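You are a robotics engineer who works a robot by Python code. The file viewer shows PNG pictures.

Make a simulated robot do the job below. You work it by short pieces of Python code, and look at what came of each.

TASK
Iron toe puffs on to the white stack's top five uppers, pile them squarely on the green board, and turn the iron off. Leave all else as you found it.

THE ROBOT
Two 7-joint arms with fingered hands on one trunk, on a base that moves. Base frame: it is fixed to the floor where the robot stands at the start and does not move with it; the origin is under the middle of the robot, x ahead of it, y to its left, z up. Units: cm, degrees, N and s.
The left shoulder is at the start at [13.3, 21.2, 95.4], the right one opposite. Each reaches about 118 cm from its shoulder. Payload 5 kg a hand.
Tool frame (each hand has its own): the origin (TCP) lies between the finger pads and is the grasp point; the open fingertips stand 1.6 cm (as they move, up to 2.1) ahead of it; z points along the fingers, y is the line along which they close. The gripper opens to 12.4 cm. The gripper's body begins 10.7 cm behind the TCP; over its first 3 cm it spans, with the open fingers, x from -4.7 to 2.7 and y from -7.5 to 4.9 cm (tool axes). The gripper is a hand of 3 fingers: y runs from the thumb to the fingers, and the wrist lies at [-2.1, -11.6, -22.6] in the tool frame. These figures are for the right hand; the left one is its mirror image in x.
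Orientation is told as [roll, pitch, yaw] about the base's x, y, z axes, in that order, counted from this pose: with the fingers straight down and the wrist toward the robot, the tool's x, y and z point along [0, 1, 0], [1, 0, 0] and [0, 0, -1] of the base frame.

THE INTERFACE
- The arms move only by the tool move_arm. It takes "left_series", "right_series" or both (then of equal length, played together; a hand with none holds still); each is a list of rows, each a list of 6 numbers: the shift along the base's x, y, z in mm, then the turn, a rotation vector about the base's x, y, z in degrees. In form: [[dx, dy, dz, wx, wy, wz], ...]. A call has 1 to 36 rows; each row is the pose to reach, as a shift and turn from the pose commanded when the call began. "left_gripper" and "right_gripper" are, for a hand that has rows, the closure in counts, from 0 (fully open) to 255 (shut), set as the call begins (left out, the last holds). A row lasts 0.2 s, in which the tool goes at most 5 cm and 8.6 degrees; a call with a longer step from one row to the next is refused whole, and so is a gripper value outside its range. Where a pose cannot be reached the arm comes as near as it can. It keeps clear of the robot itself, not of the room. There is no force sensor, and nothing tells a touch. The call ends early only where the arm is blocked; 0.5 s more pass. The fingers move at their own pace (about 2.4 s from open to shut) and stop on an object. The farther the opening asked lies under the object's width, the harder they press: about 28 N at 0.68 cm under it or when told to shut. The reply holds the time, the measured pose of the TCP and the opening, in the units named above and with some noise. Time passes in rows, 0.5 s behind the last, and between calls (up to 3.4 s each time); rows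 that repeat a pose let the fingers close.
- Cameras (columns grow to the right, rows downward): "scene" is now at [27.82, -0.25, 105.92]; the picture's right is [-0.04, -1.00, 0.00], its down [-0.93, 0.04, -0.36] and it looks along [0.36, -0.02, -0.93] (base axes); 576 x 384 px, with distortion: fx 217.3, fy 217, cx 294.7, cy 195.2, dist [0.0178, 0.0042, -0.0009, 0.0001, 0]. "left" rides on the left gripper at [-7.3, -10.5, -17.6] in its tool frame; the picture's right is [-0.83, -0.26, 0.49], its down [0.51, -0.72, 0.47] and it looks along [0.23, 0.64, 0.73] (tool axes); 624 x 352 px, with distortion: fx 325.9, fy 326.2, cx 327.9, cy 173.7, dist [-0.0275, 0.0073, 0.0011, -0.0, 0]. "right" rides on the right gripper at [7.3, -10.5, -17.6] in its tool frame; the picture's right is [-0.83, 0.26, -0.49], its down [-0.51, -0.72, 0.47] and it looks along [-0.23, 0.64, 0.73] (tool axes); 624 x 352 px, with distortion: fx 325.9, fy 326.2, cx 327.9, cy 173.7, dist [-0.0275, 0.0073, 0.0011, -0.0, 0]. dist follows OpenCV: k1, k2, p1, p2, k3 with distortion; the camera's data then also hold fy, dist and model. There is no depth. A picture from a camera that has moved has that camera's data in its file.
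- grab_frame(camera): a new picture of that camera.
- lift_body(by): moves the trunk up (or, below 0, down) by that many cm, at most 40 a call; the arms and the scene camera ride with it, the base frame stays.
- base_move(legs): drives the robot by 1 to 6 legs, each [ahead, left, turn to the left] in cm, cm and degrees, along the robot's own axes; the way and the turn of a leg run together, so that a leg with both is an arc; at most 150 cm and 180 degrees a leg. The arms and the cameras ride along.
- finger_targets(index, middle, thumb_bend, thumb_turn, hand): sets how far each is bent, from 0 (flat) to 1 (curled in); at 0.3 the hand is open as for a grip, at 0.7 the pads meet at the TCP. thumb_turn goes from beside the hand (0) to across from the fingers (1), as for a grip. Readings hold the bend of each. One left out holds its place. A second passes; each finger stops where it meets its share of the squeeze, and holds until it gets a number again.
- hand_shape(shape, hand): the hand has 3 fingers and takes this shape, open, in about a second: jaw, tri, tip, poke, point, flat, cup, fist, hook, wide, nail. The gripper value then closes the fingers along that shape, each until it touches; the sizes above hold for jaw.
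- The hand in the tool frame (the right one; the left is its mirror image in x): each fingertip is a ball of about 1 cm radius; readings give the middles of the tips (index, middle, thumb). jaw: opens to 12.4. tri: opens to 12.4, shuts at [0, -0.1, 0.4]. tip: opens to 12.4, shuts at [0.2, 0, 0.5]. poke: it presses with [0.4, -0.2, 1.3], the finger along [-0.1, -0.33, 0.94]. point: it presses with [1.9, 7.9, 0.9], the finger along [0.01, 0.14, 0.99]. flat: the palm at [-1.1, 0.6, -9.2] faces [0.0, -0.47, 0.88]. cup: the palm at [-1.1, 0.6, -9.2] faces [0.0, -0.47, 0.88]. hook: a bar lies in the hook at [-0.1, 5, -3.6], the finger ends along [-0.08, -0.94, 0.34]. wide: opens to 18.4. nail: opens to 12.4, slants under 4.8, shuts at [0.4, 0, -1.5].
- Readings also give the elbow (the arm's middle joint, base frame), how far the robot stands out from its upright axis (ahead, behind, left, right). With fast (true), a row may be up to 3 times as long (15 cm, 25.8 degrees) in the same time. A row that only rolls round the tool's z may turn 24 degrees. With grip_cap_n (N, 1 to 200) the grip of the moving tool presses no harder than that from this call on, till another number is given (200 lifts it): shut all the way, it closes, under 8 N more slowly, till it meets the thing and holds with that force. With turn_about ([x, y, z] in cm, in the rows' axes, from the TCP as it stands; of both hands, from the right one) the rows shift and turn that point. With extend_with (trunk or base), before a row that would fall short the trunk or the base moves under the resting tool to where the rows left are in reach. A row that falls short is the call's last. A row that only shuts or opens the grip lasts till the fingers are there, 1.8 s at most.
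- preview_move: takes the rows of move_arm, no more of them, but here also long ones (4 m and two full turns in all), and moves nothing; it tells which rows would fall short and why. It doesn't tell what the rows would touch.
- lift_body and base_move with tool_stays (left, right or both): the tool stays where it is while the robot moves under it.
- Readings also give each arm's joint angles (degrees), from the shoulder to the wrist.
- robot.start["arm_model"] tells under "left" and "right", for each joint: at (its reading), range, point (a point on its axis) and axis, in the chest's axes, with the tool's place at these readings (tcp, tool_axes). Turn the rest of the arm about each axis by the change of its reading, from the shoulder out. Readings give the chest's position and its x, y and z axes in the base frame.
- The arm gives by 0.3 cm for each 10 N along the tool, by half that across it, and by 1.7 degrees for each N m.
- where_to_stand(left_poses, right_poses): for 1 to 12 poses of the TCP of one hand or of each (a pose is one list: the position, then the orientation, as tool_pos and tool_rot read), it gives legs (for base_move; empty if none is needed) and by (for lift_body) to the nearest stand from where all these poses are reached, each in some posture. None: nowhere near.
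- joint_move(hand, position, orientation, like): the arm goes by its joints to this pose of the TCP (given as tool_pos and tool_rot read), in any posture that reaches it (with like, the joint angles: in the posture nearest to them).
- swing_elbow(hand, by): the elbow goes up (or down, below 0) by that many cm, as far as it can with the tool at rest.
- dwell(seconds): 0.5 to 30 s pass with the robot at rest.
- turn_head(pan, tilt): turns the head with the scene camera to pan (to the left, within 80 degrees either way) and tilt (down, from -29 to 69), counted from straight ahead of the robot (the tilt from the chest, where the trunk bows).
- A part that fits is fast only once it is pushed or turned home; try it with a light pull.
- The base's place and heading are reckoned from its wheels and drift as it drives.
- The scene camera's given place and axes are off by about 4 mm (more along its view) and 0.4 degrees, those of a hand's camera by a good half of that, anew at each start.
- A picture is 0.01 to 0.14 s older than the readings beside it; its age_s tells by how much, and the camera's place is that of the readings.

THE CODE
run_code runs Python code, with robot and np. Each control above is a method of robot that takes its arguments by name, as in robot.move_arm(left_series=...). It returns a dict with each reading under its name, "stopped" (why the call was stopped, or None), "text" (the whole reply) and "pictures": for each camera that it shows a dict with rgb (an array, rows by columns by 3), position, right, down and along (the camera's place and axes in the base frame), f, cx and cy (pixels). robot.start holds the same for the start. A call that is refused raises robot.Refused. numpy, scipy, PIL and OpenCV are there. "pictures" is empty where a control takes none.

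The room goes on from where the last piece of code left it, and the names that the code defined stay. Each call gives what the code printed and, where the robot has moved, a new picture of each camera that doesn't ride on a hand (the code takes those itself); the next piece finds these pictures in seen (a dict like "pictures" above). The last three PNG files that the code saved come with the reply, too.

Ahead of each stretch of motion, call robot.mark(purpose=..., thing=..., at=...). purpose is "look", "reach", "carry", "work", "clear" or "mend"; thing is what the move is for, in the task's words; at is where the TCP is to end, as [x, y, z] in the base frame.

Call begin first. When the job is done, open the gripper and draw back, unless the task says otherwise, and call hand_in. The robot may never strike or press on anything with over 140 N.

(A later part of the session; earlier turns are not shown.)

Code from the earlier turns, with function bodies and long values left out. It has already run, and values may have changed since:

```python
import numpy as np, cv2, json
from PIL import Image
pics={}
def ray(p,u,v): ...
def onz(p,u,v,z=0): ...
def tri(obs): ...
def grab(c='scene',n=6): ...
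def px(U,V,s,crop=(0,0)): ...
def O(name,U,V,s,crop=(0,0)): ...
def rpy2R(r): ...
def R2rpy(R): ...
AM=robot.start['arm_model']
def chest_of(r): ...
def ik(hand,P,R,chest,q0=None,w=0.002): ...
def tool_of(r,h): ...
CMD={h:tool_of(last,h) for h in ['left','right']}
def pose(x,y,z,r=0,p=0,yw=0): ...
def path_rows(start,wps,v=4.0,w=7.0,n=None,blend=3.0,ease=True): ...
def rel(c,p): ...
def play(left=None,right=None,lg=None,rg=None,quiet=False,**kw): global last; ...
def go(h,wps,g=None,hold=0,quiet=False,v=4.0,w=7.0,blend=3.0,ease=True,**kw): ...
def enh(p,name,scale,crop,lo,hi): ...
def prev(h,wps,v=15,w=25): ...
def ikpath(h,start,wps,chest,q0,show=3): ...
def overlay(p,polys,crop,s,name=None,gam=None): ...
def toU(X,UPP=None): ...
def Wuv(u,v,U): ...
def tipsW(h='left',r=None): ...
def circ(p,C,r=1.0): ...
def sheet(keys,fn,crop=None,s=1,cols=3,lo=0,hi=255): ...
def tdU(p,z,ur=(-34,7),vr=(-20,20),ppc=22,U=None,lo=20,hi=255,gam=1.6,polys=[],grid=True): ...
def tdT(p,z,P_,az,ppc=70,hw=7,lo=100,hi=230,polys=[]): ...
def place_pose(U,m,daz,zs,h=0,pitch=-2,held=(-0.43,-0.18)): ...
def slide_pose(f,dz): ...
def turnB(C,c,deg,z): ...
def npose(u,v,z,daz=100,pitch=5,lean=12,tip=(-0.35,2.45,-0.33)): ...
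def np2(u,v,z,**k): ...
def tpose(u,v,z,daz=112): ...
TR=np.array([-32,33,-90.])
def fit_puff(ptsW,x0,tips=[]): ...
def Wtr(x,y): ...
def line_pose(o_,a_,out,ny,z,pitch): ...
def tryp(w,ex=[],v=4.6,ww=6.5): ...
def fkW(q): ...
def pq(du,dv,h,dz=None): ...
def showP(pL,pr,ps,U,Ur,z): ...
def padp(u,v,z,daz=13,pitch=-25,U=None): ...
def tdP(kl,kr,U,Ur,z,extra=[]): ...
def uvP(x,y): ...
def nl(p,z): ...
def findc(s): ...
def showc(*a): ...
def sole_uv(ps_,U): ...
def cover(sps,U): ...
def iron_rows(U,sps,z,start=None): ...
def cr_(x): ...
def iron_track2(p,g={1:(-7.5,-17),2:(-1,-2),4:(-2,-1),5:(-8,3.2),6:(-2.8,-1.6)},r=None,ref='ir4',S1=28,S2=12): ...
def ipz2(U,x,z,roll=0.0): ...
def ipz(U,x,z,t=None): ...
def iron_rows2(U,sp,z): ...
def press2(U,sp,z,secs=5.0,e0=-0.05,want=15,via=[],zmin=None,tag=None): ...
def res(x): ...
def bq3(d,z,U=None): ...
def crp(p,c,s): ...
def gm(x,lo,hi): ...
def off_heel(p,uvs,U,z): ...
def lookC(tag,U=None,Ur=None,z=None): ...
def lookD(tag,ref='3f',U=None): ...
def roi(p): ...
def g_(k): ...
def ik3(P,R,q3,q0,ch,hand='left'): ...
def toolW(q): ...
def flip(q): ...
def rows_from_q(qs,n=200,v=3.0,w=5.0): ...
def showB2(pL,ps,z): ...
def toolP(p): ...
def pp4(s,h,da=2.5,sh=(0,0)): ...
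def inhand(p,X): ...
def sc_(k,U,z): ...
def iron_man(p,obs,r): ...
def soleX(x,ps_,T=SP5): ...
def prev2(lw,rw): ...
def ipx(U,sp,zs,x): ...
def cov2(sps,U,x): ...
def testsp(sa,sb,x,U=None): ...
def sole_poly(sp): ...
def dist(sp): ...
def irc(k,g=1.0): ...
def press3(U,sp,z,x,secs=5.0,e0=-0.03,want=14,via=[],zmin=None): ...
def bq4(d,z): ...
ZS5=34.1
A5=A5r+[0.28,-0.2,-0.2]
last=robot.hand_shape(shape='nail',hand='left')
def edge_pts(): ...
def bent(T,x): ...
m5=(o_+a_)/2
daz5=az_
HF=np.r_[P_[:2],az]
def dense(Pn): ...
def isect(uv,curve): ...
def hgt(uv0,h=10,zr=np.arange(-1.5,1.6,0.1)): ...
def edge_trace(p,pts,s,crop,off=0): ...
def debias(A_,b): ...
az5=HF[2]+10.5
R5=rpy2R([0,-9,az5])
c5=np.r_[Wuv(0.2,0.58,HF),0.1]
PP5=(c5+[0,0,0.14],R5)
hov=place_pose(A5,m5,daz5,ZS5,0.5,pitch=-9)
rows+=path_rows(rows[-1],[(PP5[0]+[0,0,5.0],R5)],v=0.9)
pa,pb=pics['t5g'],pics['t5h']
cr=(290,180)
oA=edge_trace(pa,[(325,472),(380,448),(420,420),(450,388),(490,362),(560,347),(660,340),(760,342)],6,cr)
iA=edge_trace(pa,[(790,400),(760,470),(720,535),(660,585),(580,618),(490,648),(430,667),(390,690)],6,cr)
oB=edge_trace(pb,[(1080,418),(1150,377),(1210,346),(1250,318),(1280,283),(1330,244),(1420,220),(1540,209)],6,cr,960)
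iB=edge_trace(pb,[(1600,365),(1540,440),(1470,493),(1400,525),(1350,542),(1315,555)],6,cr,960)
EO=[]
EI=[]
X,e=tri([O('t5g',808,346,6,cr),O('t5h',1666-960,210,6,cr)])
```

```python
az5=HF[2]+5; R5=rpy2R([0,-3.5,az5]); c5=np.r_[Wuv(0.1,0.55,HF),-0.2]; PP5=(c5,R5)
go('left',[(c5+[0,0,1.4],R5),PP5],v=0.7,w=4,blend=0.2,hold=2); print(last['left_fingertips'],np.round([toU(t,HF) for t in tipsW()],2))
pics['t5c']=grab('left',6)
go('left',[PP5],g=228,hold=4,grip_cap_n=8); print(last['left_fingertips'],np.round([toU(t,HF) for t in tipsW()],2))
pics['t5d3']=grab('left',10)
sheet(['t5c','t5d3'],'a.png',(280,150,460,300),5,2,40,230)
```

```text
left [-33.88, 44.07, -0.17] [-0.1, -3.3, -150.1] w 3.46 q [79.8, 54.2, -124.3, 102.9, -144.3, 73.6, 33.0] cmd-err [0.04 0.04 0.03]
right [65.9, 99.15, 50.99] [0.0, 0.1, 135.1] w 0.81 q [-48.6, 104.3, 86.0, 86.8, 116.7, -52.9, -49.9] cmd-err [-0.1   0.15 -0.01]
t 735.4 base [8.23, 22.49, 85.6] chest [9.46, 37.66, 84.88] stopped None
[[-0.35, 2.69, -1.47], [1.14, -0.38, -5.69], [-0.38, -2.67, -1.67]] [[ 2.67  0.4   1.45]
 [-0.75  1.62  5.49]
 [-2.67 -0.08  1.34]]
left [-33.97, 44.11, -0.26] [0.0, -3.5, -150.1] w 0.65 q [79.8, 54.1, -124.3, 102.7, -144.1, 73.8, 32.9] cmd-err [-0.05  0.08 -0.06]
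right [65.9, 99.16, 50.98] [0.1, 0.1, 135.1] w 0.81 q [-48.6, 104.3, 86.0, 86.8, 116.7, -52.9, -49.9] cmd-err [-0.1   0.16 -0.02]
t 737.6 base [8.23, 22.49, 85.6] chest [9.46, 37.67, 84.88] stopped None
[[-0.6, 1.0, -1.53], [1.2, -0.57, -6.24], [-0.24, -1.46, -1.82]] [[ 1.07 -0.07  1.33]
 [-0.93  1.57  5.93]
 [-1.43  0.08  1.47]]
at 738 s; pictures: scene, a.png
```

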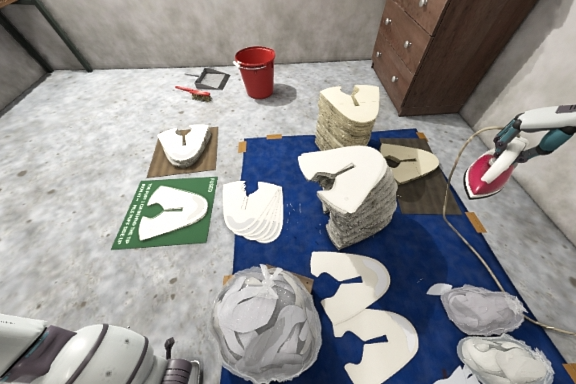

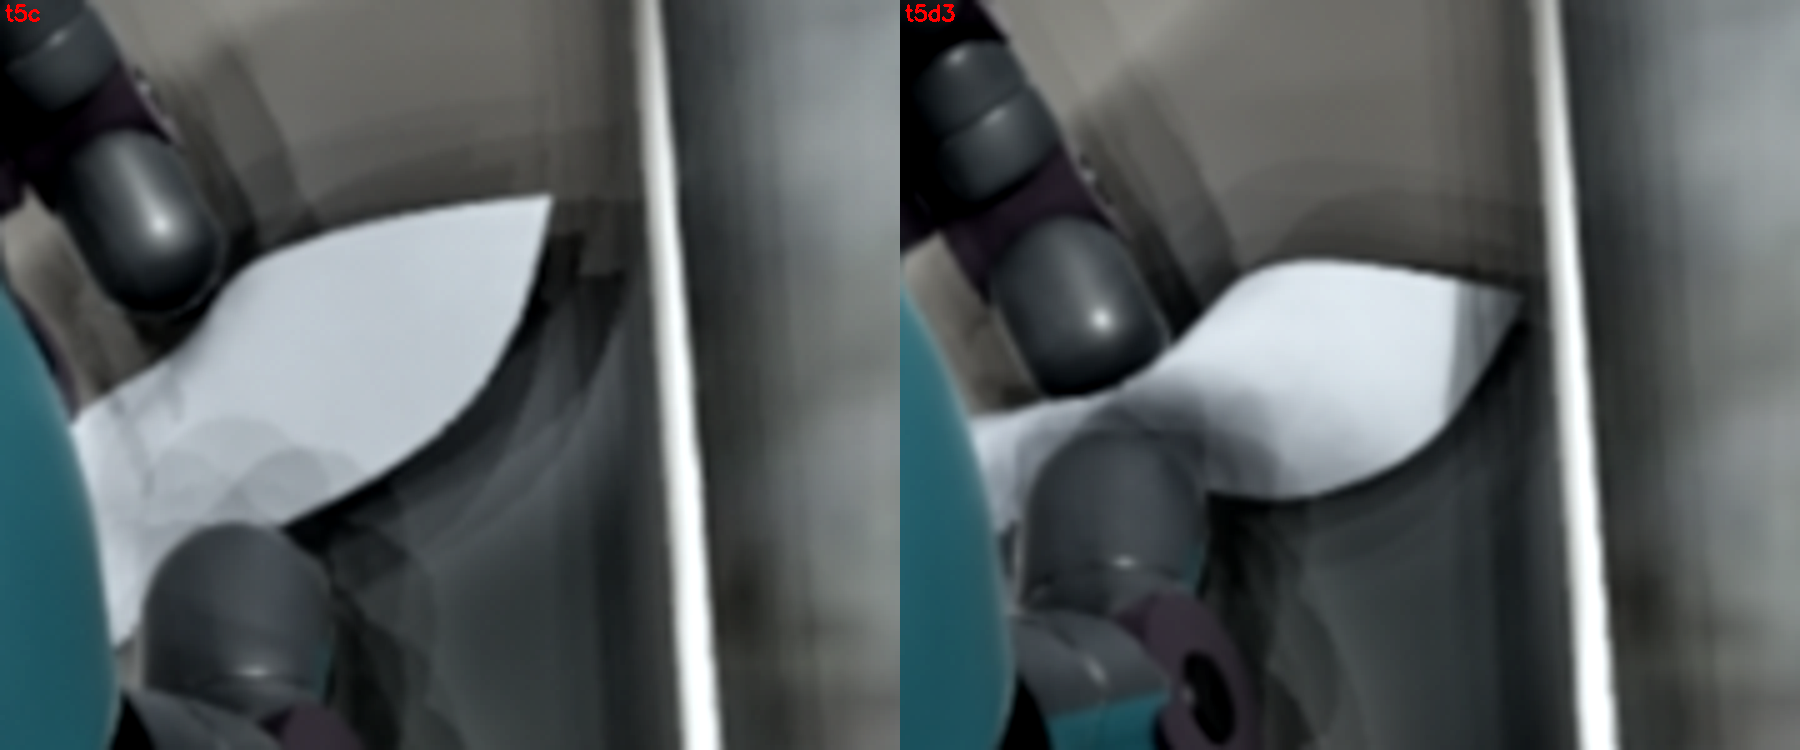

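```python
hov=place_pose(A5,m5,daz5,ZS5,0.5,pitch=-3.5)
robot.mark(purpose='carry',thing='toe puff 5',at=[float(v) for v in np.round(hov[0],1)])
rows=path_rows(CMD['left'],[(PP5[0]+[0,0,0.6],R5)],v=0.3); rows+=path_rows(rows[-1],[(PP5[0]+[0,-0.3,5.5],R5)],v=0.9)
play(left=rows); print(last['left_fingertips'])
pics['t5i']=grab('left',8)
sheet(['t5d3','t5i'],'a.png',(130,130,520,352),2.4,2,40,230)
```

```text
left [-33.93, 43.82, 5.1] [0.0, -3.5, -150.1] w 0.59 q [81.7, 59.2, -124.1, 111.4, -145.6, 78.3, 33.2] cmd-err [-0.01  0.09 -0.2 ]
right [65.89, 99.16, 50.98] [0.1, 0.1, 135.1] w 0.81 q [-48.6, 104.3, 86.0, 86.8, 116.7, -52.9, -49.9] cmd-err [-0.11  0.16 -0.02]
t 740.1 base [8.23, 22.49, 85.6] chest [9.45, 37.68, 84.88] stopped None
[[-0.57, 1.1, -1.44], [1.15, -0.53, -5.82], [-0.36, -1.62, -1.76]]
at 740 s; pictures: scene, a.png
```

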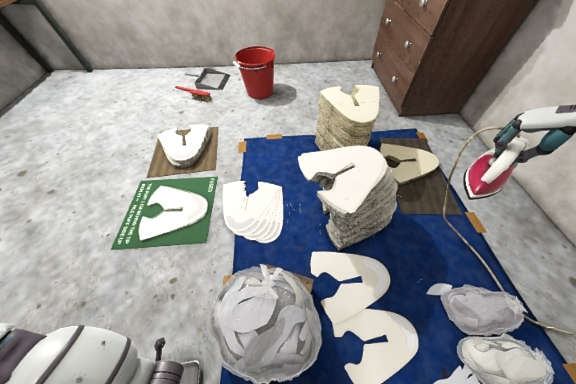

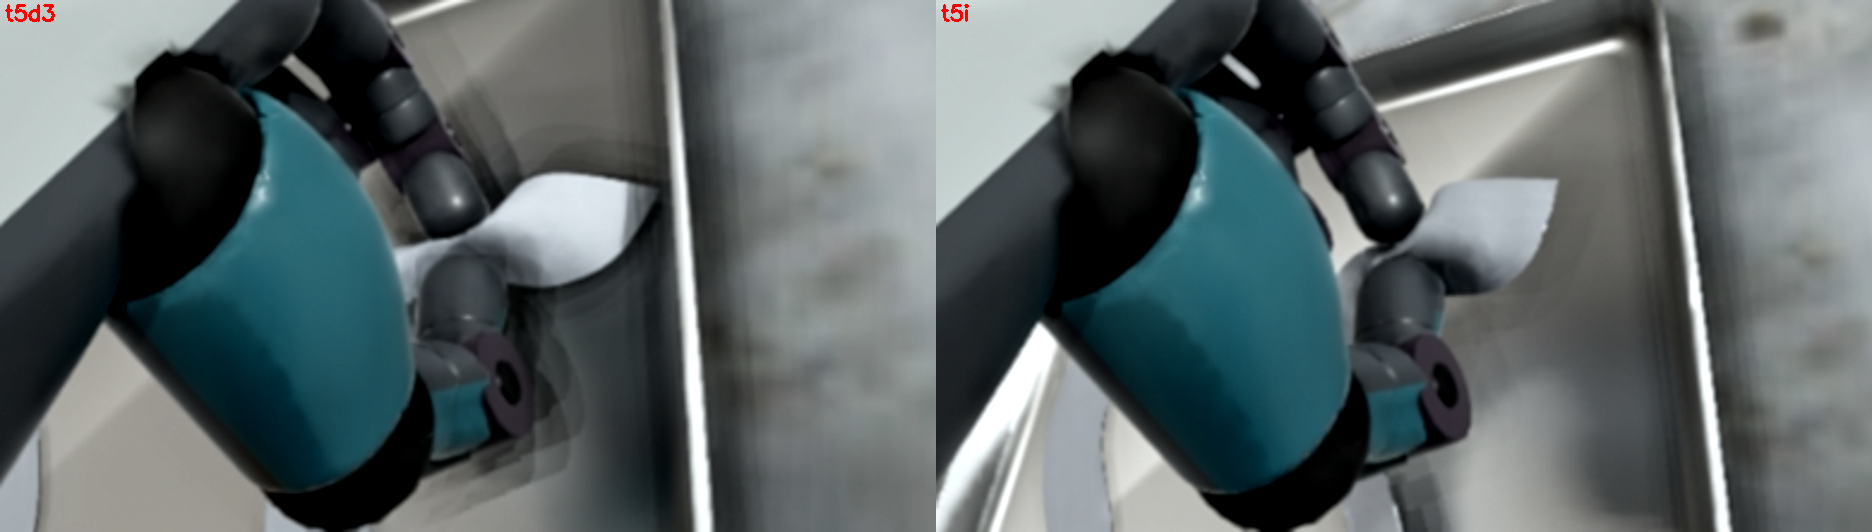

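```python
pi_=pics['t5i']=grab('left',20); P_,R_=tool_of(last,'left')
def tip_on_ray(p,uv,c_,L):
    d=ray(p,*uv); oo=np.array(p['position']); b_=(c_-oo)@d; h2=L*L-(np.linalg.norm(c_-oo)**2-b_*b_)
    return [oo+d*(b_+s*np.sqrt(max(h2,0))) for s in (-1,1)]
c_=P_+R_@[-0.45,-0.25,-0.8]
uv=px(1558-936,180,2.4,(130,130))
for L in (5.0,5.4): print(L,[np.round(R_.T@(X-P_),1) for X in tip_on_ray(pi_,uv,c_,L)])
uv=px(657,190,2.4,(130,130)); P0=np.array([-33.97,44.11,-0.26])
for L in (5.0,5.4): print('before',L,[np.round(R_.T@(X-P0),1) for X in tip_on_ray(pics['t5d3'],uv,P0+R_@[-0.45,-0.25,-0.8],L)])
enh(pi_,'a.png',4.5,(130,170,440,352),30,225)
ps=grab('scene',16); Image.fromarray(gm(crp(ps,(100,320,215,384),12),40,255)).save('b.png')
```

```text
5.0 [array([-5.2, -0.9, -2. ]), array([-4.8,  1.1,  1.3])]
5.4 [array([-5.3, -1.4, -2.8]), array([-4.7,  1.5,  2.1])]
before 5.0 [array([-5.5, -0.5, -0.2]), array([-5.5, -0.5, -0.2])]
before 5.4 [array([-5.6, -1.4, -1.8]), array([-5.3,  0.5,  1.5])]
at 740 s; pictures: a.png, b.png
```

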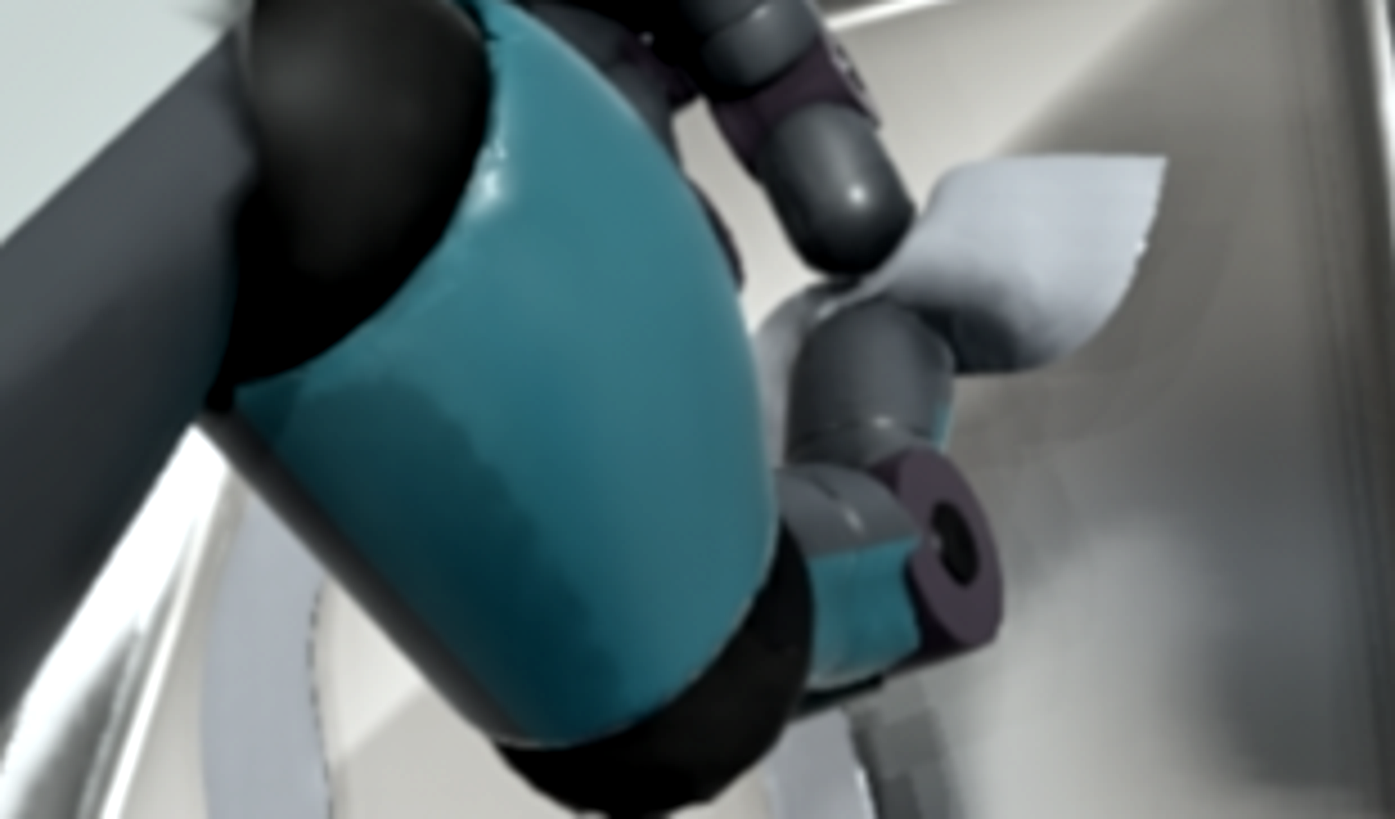

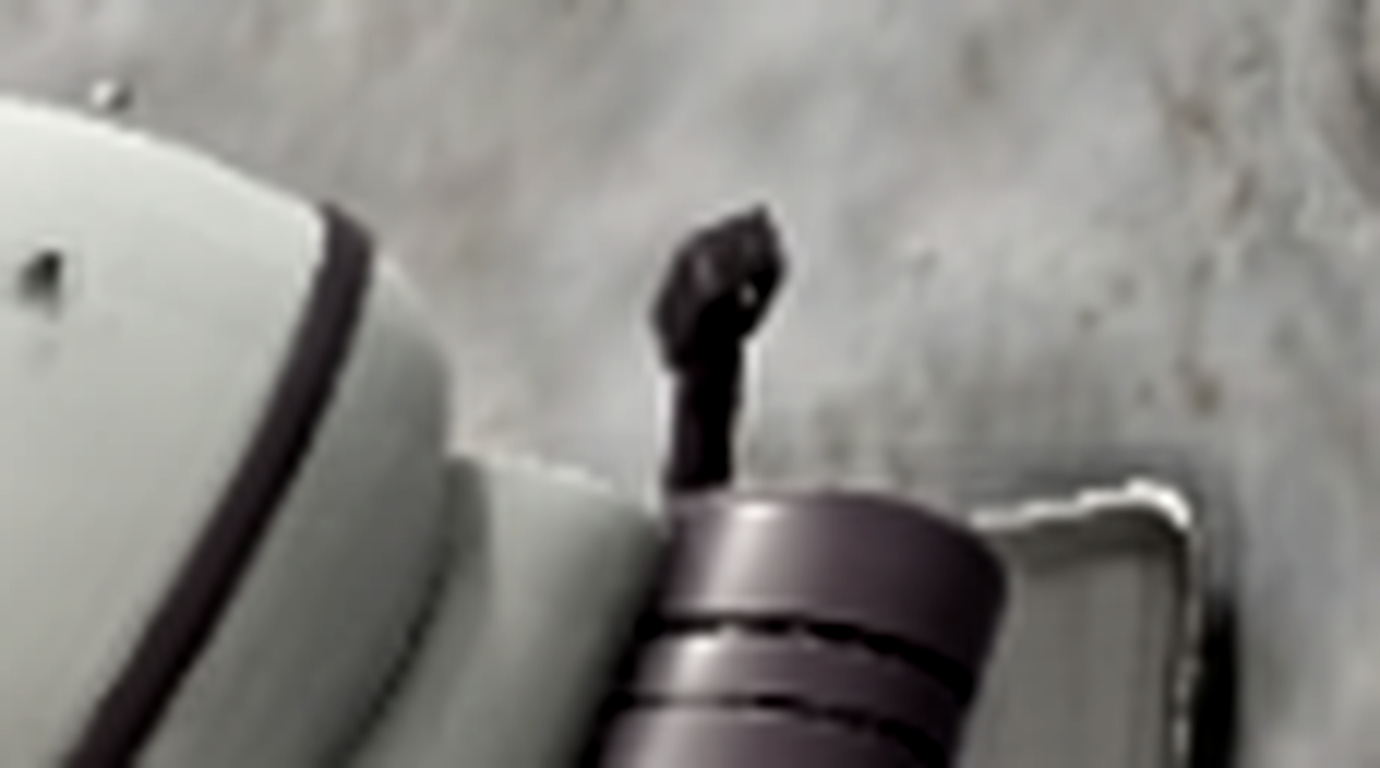

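```python
go('left',[pose(-34.5,43.5,14,0,-3.5,-140)],v=1.5,w=3); print(last['left_fingertips'])
pics['t5j']=grab('left',10)
sheet(['t5i','t5j'],'a.png',(130,130,520,352),2.4,2,40,230)
```

```text
left [-34.54, 43.51, 13.96] [0.0, -3.6, -140.1] w 1.21 q [85.4, 69.6, -121.8, 123.3, -140.3, 80.7, 35.6] cmd-err [-0.04  0.01 -0.04]
right [65.9, 99.15, 50.98] [0.1, 0.1, 135.1] w 0.78 q [-48.7, 104.4, 86.0, 86.8, 116.8, -52.9, -49.9] cmd-err [-0.1   0.15 -0.02]
t 742.0 base [8.23, 22.49, 85.6] chest [9.45, 37.66, 84.93] stopped None
[[-0.48, 1.67, -1.43], [1.17, -0.42, -5.59], [-0.28, -1.7, -1.73]]
at 742 s; pictures: scene, a.png
```

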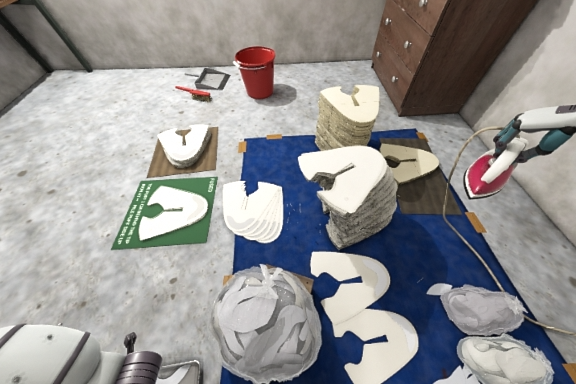

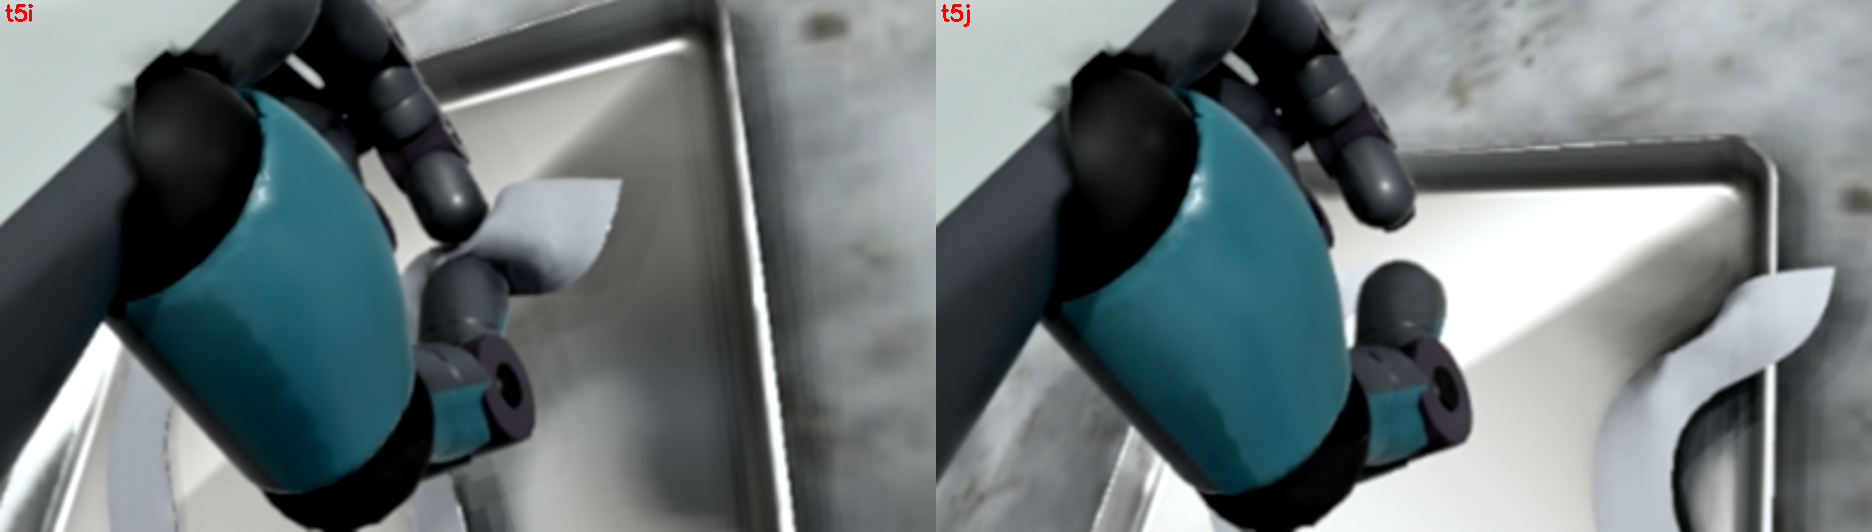

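```python
pj=pics['t5j']=grab('left',30); ps=pics['st5j']=grab('scene',30)
enh(pj,'b.png',6,(370,200,560,352),30,225)
Image.fromarray(gm(crp(ps,(100,330,215,384),14),30,255)).save('c.png')
Image.fromarray(tdU(pj,1.5,ur=(-23,-3),vr=(-10,12),ppc=42,U=np.array(TR),lo=40,hi=240,gam=1.0)).save('a.png')
print(np.round(toU(np.array(pj['position']),TR),1))
print(AM['left']['range'])
```

```text
[-23.5   1.7  30.7]
[[-66.0, 170.0], [-23.0, 147.0], [-147.0, 147.0], [2.0, 144.0], [-164.0, 164.0], [-115.0, 115.0], [-172.0, 172.0]]
at 742 s; pictures: b.png, c.png, a.png
```

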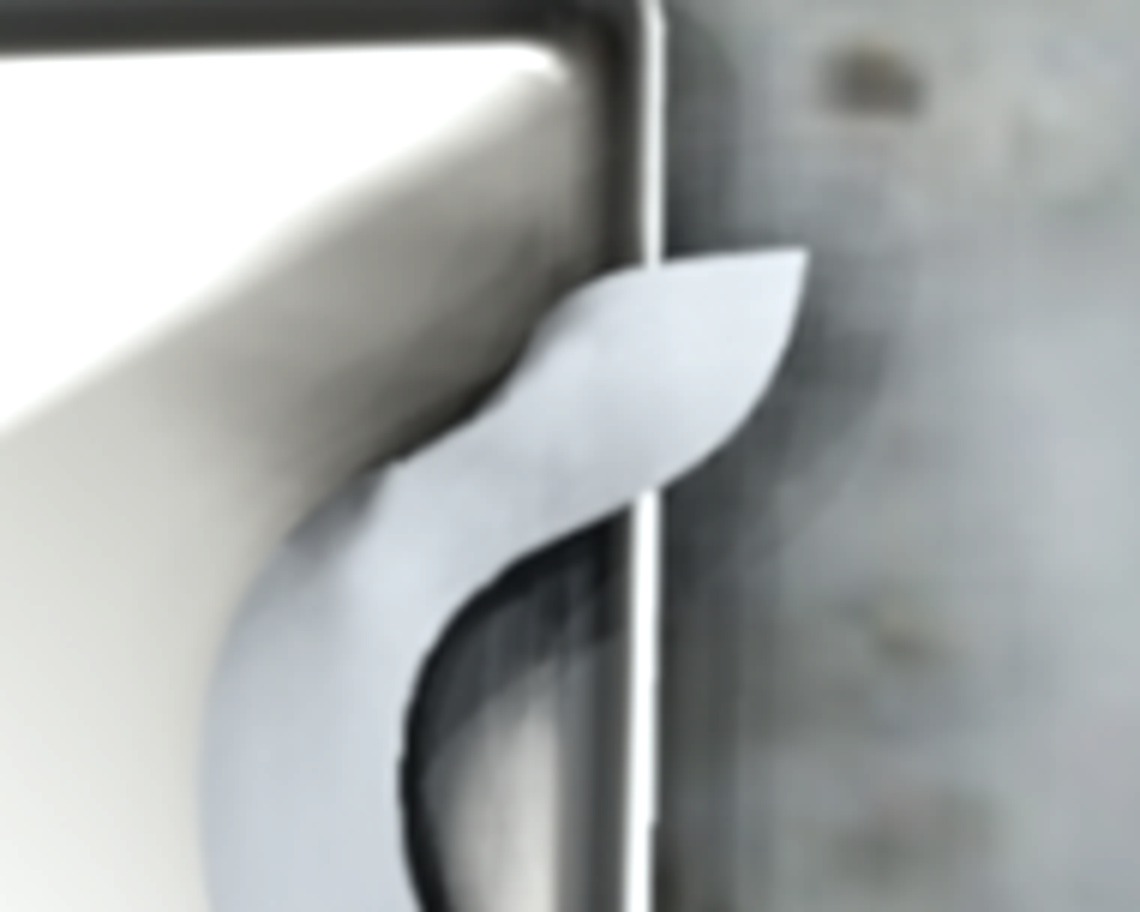

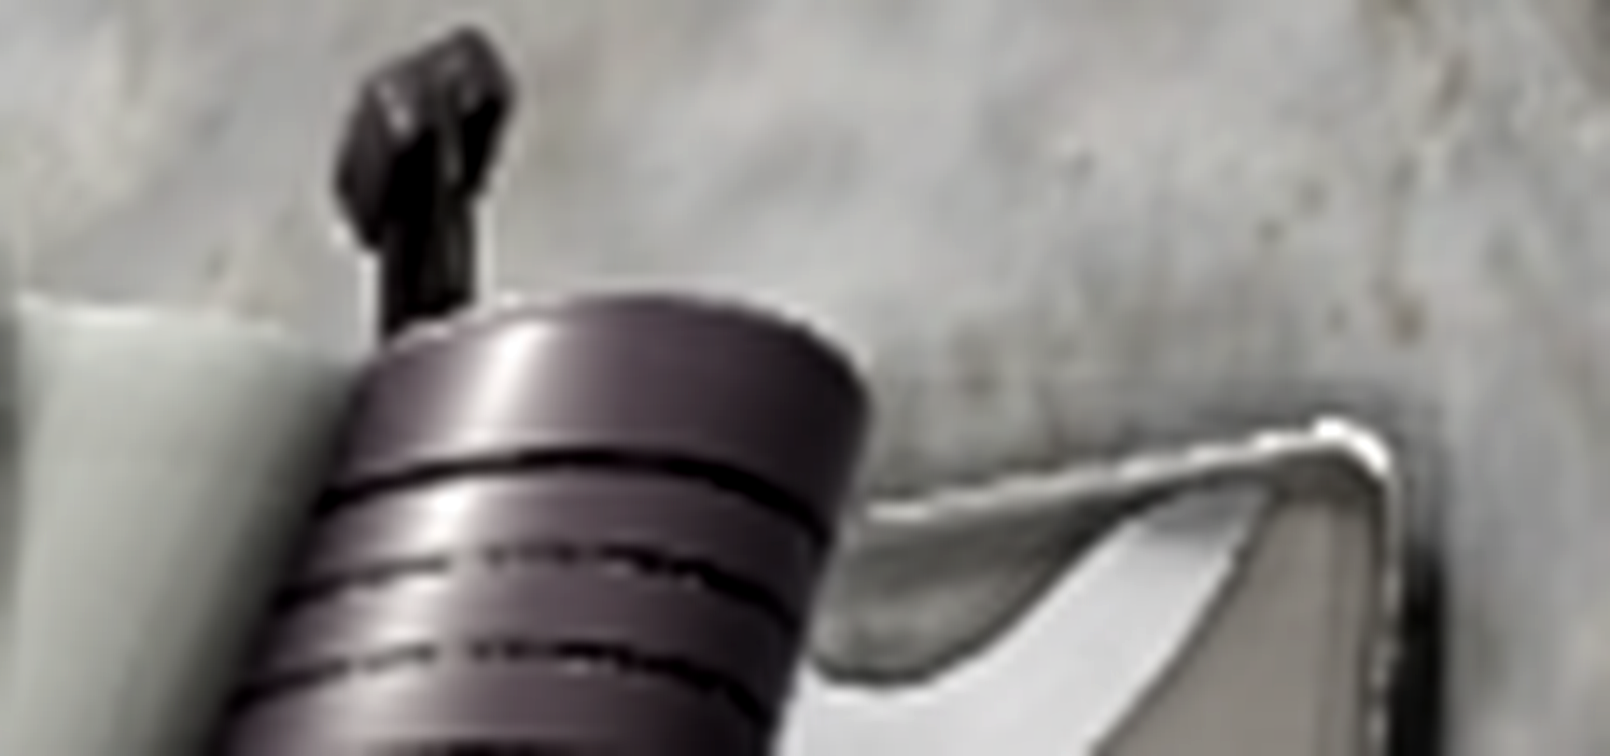

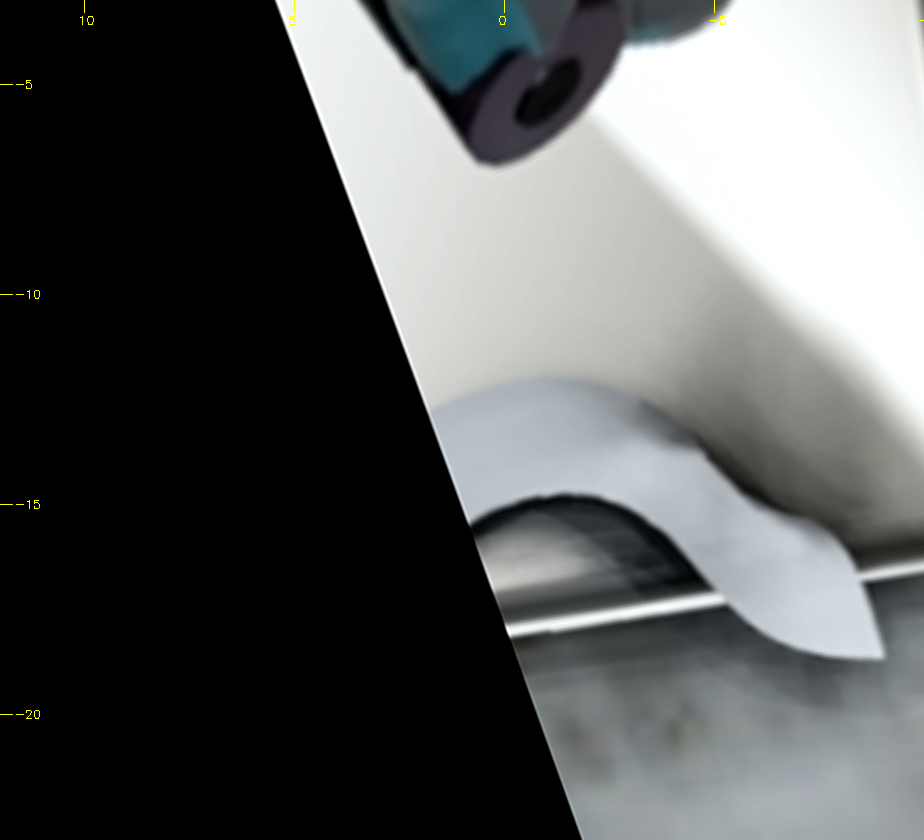

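```python
def rimline(k,ur,vr,z=2.0,axis=0):
    im=tdU(pics[k],z,ur=ur,vr=vr,ppc=40,U=np.array(TR),lo=0,hi=255,gam=1,grid=False).astype(float).mean(2)
    return im
Image.fromarray(np.hstack([tdU(pics[k],2.0,ur=(-20,-8),vr=(-16,-6),ppc=40,U=np.array(TR),lo=20,hi=240,gam=1.0) for k in ('t5a','t5f','t5h','t5j')])).save('a.png')
for k in ('t5a','t5f','t5h','t5j'): print(k,np.round(toU(np.array(pics[k]['position']),TR),1))
ch=chest_of(last); q0=np.array(last['left_joint angles'])
G=np.r_[Wuv(-17.7,-7.6,TR),3.0]
for tl in (40,55):
  for az_ in (10,-15,-40,-70,-100):
    R_=rpy2R([0,90-tl,az_-180]); best=None
    sols=[ik('left',G,R_,ch,q_) for q_ in (q0,[80,50,-125,100,40,-80,-140],[60,60,-90,100,150,80,-30],[90,40,-140,100,-160,90,-40])]
    Pp=np.r_[Wuv(-7.2,-6.6,A5),ZS5+3]; Rp=rpy2R([0,90-tl,az_+124-180]); sp_=ik('left',Pp,Rp,ch,[121,-15,-93,43,-114,83,106])
    print(tl,az_,[(np.round(s[0]).astype(int).tolist(),round(s[1],1),round(s[2])) for s in sols if s[1]<0.5 and s[2]<2][:3],'| place',np.round(sp_[0]).astype(int).tolist(),round(sp_[1],1),round(sp_[2]))
```

```text
t5a [-22.3  -2.8  25.9]
t5f [-25.2   6.6  16.6]
t5h [-24.6   4.3  17.7]
t5j [-23.5   1.7  30.7]
40 10 [([46, 78, -85, 93, -161, 3, -5], np.float64(0.0), 0), ([51, 78, -90, 93, -1, -3, -164], np.float64(0.0), 0), ([55, 78, -95, 93, 161, 3, 35], np.float64(0.0), 0)] | place [120, -20, -93, 35, -115, 82, 107] 0.0 0
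40 -15 [([89, 74, -133, 91, -161, 0, -19], np.float64(0.0), 0), ([90, 74, -133, 91, -11, 0, -169], np.float64(0.0), 0), ([90, 74, -133, 91, 161, 0, 19], np.float64(0.0), 0)] | place [121, -11, -95, 53, -115, 79, 92] 0.0 0
40 -40 [([101, 70, -144, 91, -97, 5, -101], np.float64(0.0), 0), ([98, 71, -140, 91, -96, 7, -104], np.float64(0.0), 0), ([67, 76, -100, 91, 81, -17, 69], np.float64(0.0), 0)] | place [122, -5, -97, 64, -114, 74, 72] 0.0 0
40 -70 [([104, 67, -144, 93, -113, 15, -112], np.float64(0.0), 0), ([96, 71, -132, 93, -112, 19, -118], np.float64(0.0), 0), ([68, 74, -96, 93, 68, -28, 53], np.float64(0.0), 0)] | place [123, 2, -97, 70, -110, 68, 42] 0.0 0
40 -100 [([105, 64, -144, 96, -129, 24, -122], np.float64(0.0), 0), ([96, 68, -130, 96, -127, 29, -130], np.float64(0.0), 0), ([105, 64, -144, 96, -129, 24, -122], np.float64(0.0), 0)] | place [121, 5, -94, 69, -105, 66, 5] 0.0 0
55 10 [([30, 77, -64, 101, -161, 28, -9], np.float64(0.0), 0), ([82, 76, -125, 101, 3, -25, -160], np.float64(0.0), 0), ([30, 77, -64, 101, -161, 28, -9], np.float64(0.0), 0)] | place [120, -16, -85, 35, -106, 81, 100] 0.0 0
55 -15 [([39, 77, -72, 100, -161, 26, -32], np.float64(0.0), 0), ([98, 72, -144, 100, -7, -24, -169], np.float64(0.1), 0), ([39, 77, -72, 100, -161, 26, -32], np.float64(0.0), 0)] | place [120, -13, -87, 43, -105, 82, 79] 0.0 0
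55 -40 [([50, 78, -84, 100, -161, 25, -54], np.float64(0.0), 0), ([50, 78, -84, 100, -161, 25, -54], np.float64(0.0), 0)] | place [120, -9, -89, 49, -104, 83, 58] 0.0 0
55 -70 [([63, 77, -96, 100, -161, 25, -82], np.float64(0.0), 0), ([63, 77, -96, 100, -161, 25, -82], np.float64(0.0), 0)] | place [121, -6, -91, 54, -103, 83, 30] 0.0 0
55 -100 [([71, 76, -103, 101, -161, 25, -110], np.float64(0.0), 0), ([60, 76, -91, 101, -158, 26, -116], np.float64(0.0), 0), ([71, 76, -103, 101, -161, 25, -110], np.float64(0.0), 0)] | place [122, -3, -93, 56, -102, 82, 0] 0.0 0
at 742 s; pictures: a.png
```

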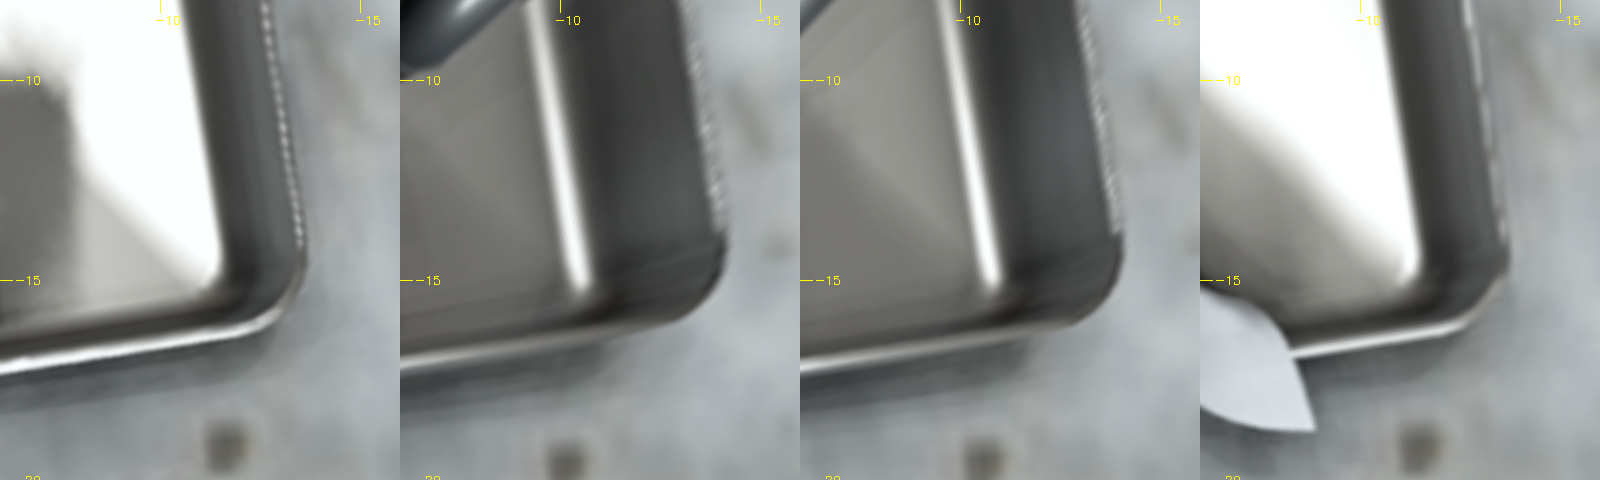

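```python
AZP=-62; TL=42; RP=rpy2R([0,90-TL,AZP-180]); fw=np.array([np.cos(np.radians(AZP)),np.sin(np.radians(AZP)),0])
IB=np.r_[Wuv(-18.2,-7.8,TR),1.5]           # index ball centre under the overhang
IDX=np.array([-0.4,2.25,0.45])
GP=(IB-RP@IDX,RP); print(np.round(GP[0],2))
PRE=(GP[0]-fw*4.5+[0,0,1.5],RP)
wa=[pose(-39,51,14,0,22,-190),(PRE[0]+[0,0,3]-fw*0.5,RP),PRE]
Rp=rpy2R([0,90-TL,AZP+124-180]); Pp=np.r_[Wuv(-7.4,-6.8,A5),ZS5+3]
wc=[(GP[0]+[0,0,14],RP),pose(-40,70,32,0,48,-205),pose(-22,90,50,0,48,-160),pose(8,100,56,0,48,-130),(Pp+[-2,-2,13],Rp),(Pp,Rp),(Pp,rpy2R([0,62,AZP+124-180]))]
rows=path_rows(CMD['left'],wa,v=3,w=7.5,blend=3); print(len(rows))
t=robot.preview_move(left_series=[rel(CMD['left'],p) for p in rows+[GP]])['text']; print(t[:400])
print(prev('left',wa+[GP]+wc,v=9,w=14))
ikpath('left',CMD['left'],wa+[GP]+wc,ch,q0,show=3)
```

```text
[-39.6   49.98   3.47]
18
left hand would fall short: row 7, 8, 9, 10 (row 7: joint 5 at its end (1 is at the shoulder); short by 1.1 cm and 8.0 degrees; another posture of the arm reaches the last pose; with extend_with the robot looks for a place from which the rows are in reach)
left fingertips at the last pose, as now bent (base frame): [[-40.2, 52.3, 3.1], [-42.5, 52.9, 7.4], [-39.4, 50.3, 5.8]]
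27 rows: left hand would fall short: row 3, 4, 5, 22, 23, 24, 25, 26, 27 (row 3: joint 5 at its end (1 is at the shoulder); short by 0.4 cm and 3.0 degrees; another posture of the arm reaches the last pose; with extend_with the robot looks for a place from which the rows are in reach)
0 [-35.  45.  14.] [   1.    0. -147.] [  86.   72. -123.  124. -146.   79.   30.] err 0.0 0.0 dq 6 el [-55.  54.  68.]
3 [-37.  48.  14.] [   3.   11. -168.] [  95.   78. -133.  124. -161.   67.   11.] err 0.1 0.6 dq 7 el [-57.  52.  73.]
6 [-39.  51.  14.] [  1.  22. 170.] [ -19.   54.    7.  121. -161.   58.  -60.] err 0.1 0.7 dq 87 el [-53.  20.  69.]
9 [-40.  52.  11.] [  3.  33. 150.] [ -15.   69.   -1.  112. -145.   43.  -79.] err 0.0 0.0 dq 8 el [-57.  31.  72.]
12 [-41.  54.   9.] [  2.  44. 128.] [   4.   73.  -17.  101. -121.   41. -119.] err 0.0 0.0 dq 15 el [-57.  36.  70.]
15 [-40.  50.   5.] [  0.  48. 118.] [  10.   67.  -22.   97. -119.   44. -133.] err 0.0 0.0 dq 3 el [-56.  34.  65.]
18 [-40.  52.  19.] [  0.  48. 121.] [  -1.   97.  -26.  113. -114.   25. -109.] err 0.0 0.0 dq 11 el [-59.  50.  84.]
21 [-40.  64.  27.] [  0.  48. 143.] [  12.  109.  -32.  115.  -82.   22. -109.] err 0.0 0.0 dq 10 el [-56.  55.  93.]
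24 [-36.  74.  36.] [  0.  48. 165.] [ 17. 117. -28. 118. -69.  24. -92.] err 0.0 0.0 dq 10 el [-54.  57. 100.]
27 [-28.  84.  44.] [   0.   48. -174.] [ 15. 131. -17. 124. -59.  20. -66.] err 0.0 0.0 dq 8 el [-46.  63. 108.]
30 [-17.  92.  51.] [   0.   48. -155.] [ 13. 144.  -4. 127. -56.  18. -33.] err 0.0 0.0 dq 17 el [-38.  68. 113.]
33 [-4. 96. 54.] [   0.   48. -142.] [  2. 144.  23. 125. -80.  33.  18.] err 0.0 0.0 dq 13 el [-36.  73. 109.]
36 [ 10. 101.  55.] [   0.   48. -129.] [-25. 144.  63. 116. -92.  61.  45.] err 0.0 0.0 dq 17 el [-34.  82.  94.]
39 [ 25. 105.  53.] [   0.   48. -123.] [ -51.  144.   90.  112. -107.   70.   47.] err 7.6 11.1 dq 5 el [-34.  83.  77.]
42 [ 37. 108.  48.] [   0.   48. -118.] [ -56.  144.   90.  110. -112.   58.   48.] err 17.2 22.1 dq 3 el [-34.  82.  74.]
45 [ 39. 110.  37.] [  -0.   54. -118.] [ -63.  144.   86.  107. -123.   48.   49.] err 19.7 21.7 dq 5 el [-34.  81.  69.]
46 [ 39. 110.  37.] [  -0.   62. -118.] [ -63.  144.   85.  108. -131.   45.   53.] err 19.0 19.8 dq 8 el [-34.  81.  69.]
at 742 s; pictures: scene
```

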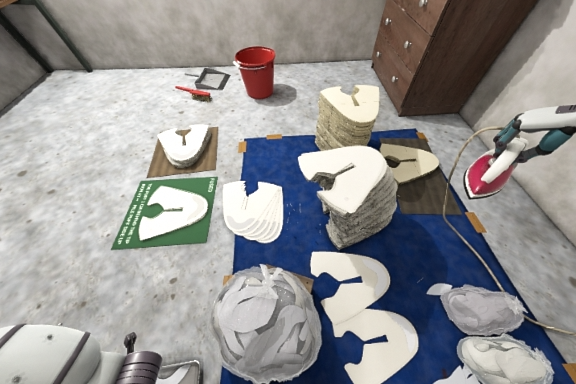

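```python
PRE0=(PRE[0]+[0,0,4],RP)
qP,e=ik3(*PRE0,-122,np.array([92,72,-122,100,-105,19,-118.]),ch); print(np.round(qP),e)
qG,e=ik3(*GP,-122,qP,ch); print(np.round(qG),e)
qL,e=ik3(GP[0]+[0,0,14],RP,-122,qG,ch); print(np.round(qL),e)
qH,e=ik3(Pp+[-2,-2,13],Rp,-97,np.array([123,2,-97,70,-110,68,42.]),ch); print(np.round(qH),e)
for Q in ([q0,qP],[qL,qH]):
    for s in np.linspace(0,1,7):
        p_=toolW(Q[0]*(1-s)+Q[1]*s); print(np.round(p_[0],1),np.round(R2rpy(p_[1])),end=' | ')
    print()
```

```text
[  95.   81. -122.   98. -107.   25. -121.] 1.2897414240245088e-12
[  87.   74. -122.   94. -118.   19. -109.] 3.177286572582716e-12
[  98.   92. -122.  113. -116.   32. -116.] 3.804173002292441e-14
[ 134.    5.  -97.   81. -101.   76.   54.] 5.368399541710116e-11
[-34.5  43.6  13.9] [   0.   -4. -140.] | [-34.1  43.2  11.6] [  17.    2. -152.] | [-33.8  43.6  10.2] [  29.   13. -162.] | [-34.2  45.    9.5] [  35.   28. -172.] | [-35.4  47.3   9.2] [ 32.  42. 173.] | [-37.9  50.3   9.1] [ 18.  50. 148.] | [-41.7  53.9   9. ] [ -0.  48. 118.] | 
[-39.6  50.   17.5] [ -0.  48. 118.] | [-30.7  66.8  14.5] [  3.  45. 140.] | [-19.2  83.2  15.4] [  2.  43. 160.] | [-5.7 97.  20.5] [ -0.  42. 179.] | [  8.8 106.4  28.8] [  -3.   43. -162.] | [ 23.3 110.3  39.3] [  -3.   45. -141.] | [ 36.8 107.9  50.1] [   0.   48. -118.] |
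at 742 s; pictures: none, as the robot has not moved
```

```python
rowsA=rows_from_q([q0,qP],v=3,w=7.5); print(len(rowsA))
def pv(rows): return robot.preview_move(left_series=[rel(CMD['left'],p) for p in rows])['text'].split('\n')[0][:230]
print(pv(rowsA+[PRE,GP]))
for wc in ([(GP[0]+[0,0,15],RP),pose(-38,70,32,0,48,150),pose(-22,90,47,0,48,178),pose(6,102,54,0,48,-150),(Pp+[-3,-2,14],Rp)],
           [(GP[0]+[0,0,15],RP),pose(-38,72,30,0,46,150),pose(-24,92,40,0,44,175),pose(4,106,50,0,44,-155),(Pp+[-3,-2,14],Rp)]):
    rc=path_rows(GP,wc,v=9,w=14,ease=False,blend=4); print(len(rc),pv(rowsA[1::2]+[rowsA[-1],GP]+rc+[(Pp,Rp),(Pp,rpy2R([0,62,AZP+124-180]))]))
```

```text
17
every row is in reach
15 every row is in reach
15 every row is in reach
at 742 s; pictures: scene
```

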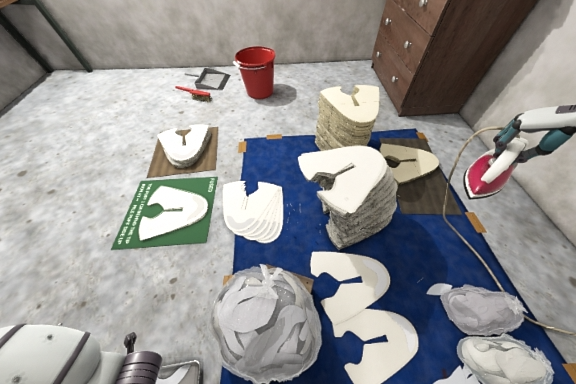

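```python
robot.mark(purpose='mend',thing='toe puff 5 (pinch its tip where it overhangs the rim)',at=[float(v) for v in np.round(GP[0],1)])
last=robot.hand_shape(shape='tip',hand='left')
PRE1=(PRE[0]+[0,0,0.7],RP)
rows=rowsA[:-1]+path_rows(rowsA[-2],[PRE0,PRE1],v=1.6,w=7,blend=1)
assert pv(rows).startswith('every')
play(left=rows,lg=203); print(last['left_fingertips'],np.round([toU(t,TR) for t in tipsW()],2))
pk=pics['t5k']=grab('left',20); ps=pics['st5k']=grab('scene',24)
overlay(pk,[(circ(pk,t),(255,0,0)) for t in tipsW()],(200,100,560,352),4,'b.png',gam=1.0)
Image.fromarray(gm(crp(ps,(100,330,215,384),14),30,255)).save('c.png')
```

```text
left [-41.67, 53.93, 5.59] [0.0, 48.2, 118.2] w 2.63 q [91.0, 76.7, -120.6, 93.7, -104.3, 22.5, -122.6] cmd-err [ 0.05 -0.02 -0.08]
right [65.89, 99.16, 50.98] [0.0, 0.1, 135.1] w 0.78 q [-48.5, 104.3, 86.1, 86.9, 116.7, -53.0, -49.8] cmd-err [-0.11  0.16 -0.02]
t 747.6 base [8.23, 22.49, 85.6] chest [9.49, 37.64, 84.79] stopped None
[[-0.17, 2.3, 0.5], [1.25, -0.4, -5.6], [-0.04, -2.33, 0.33]] [[-22.03 -10.07   3.54]
 [-23.78 -12.62   9.62]
 [-19.36  -8.78   7.11]]
at 748 s; pictures: scene, b.png, c.png
```

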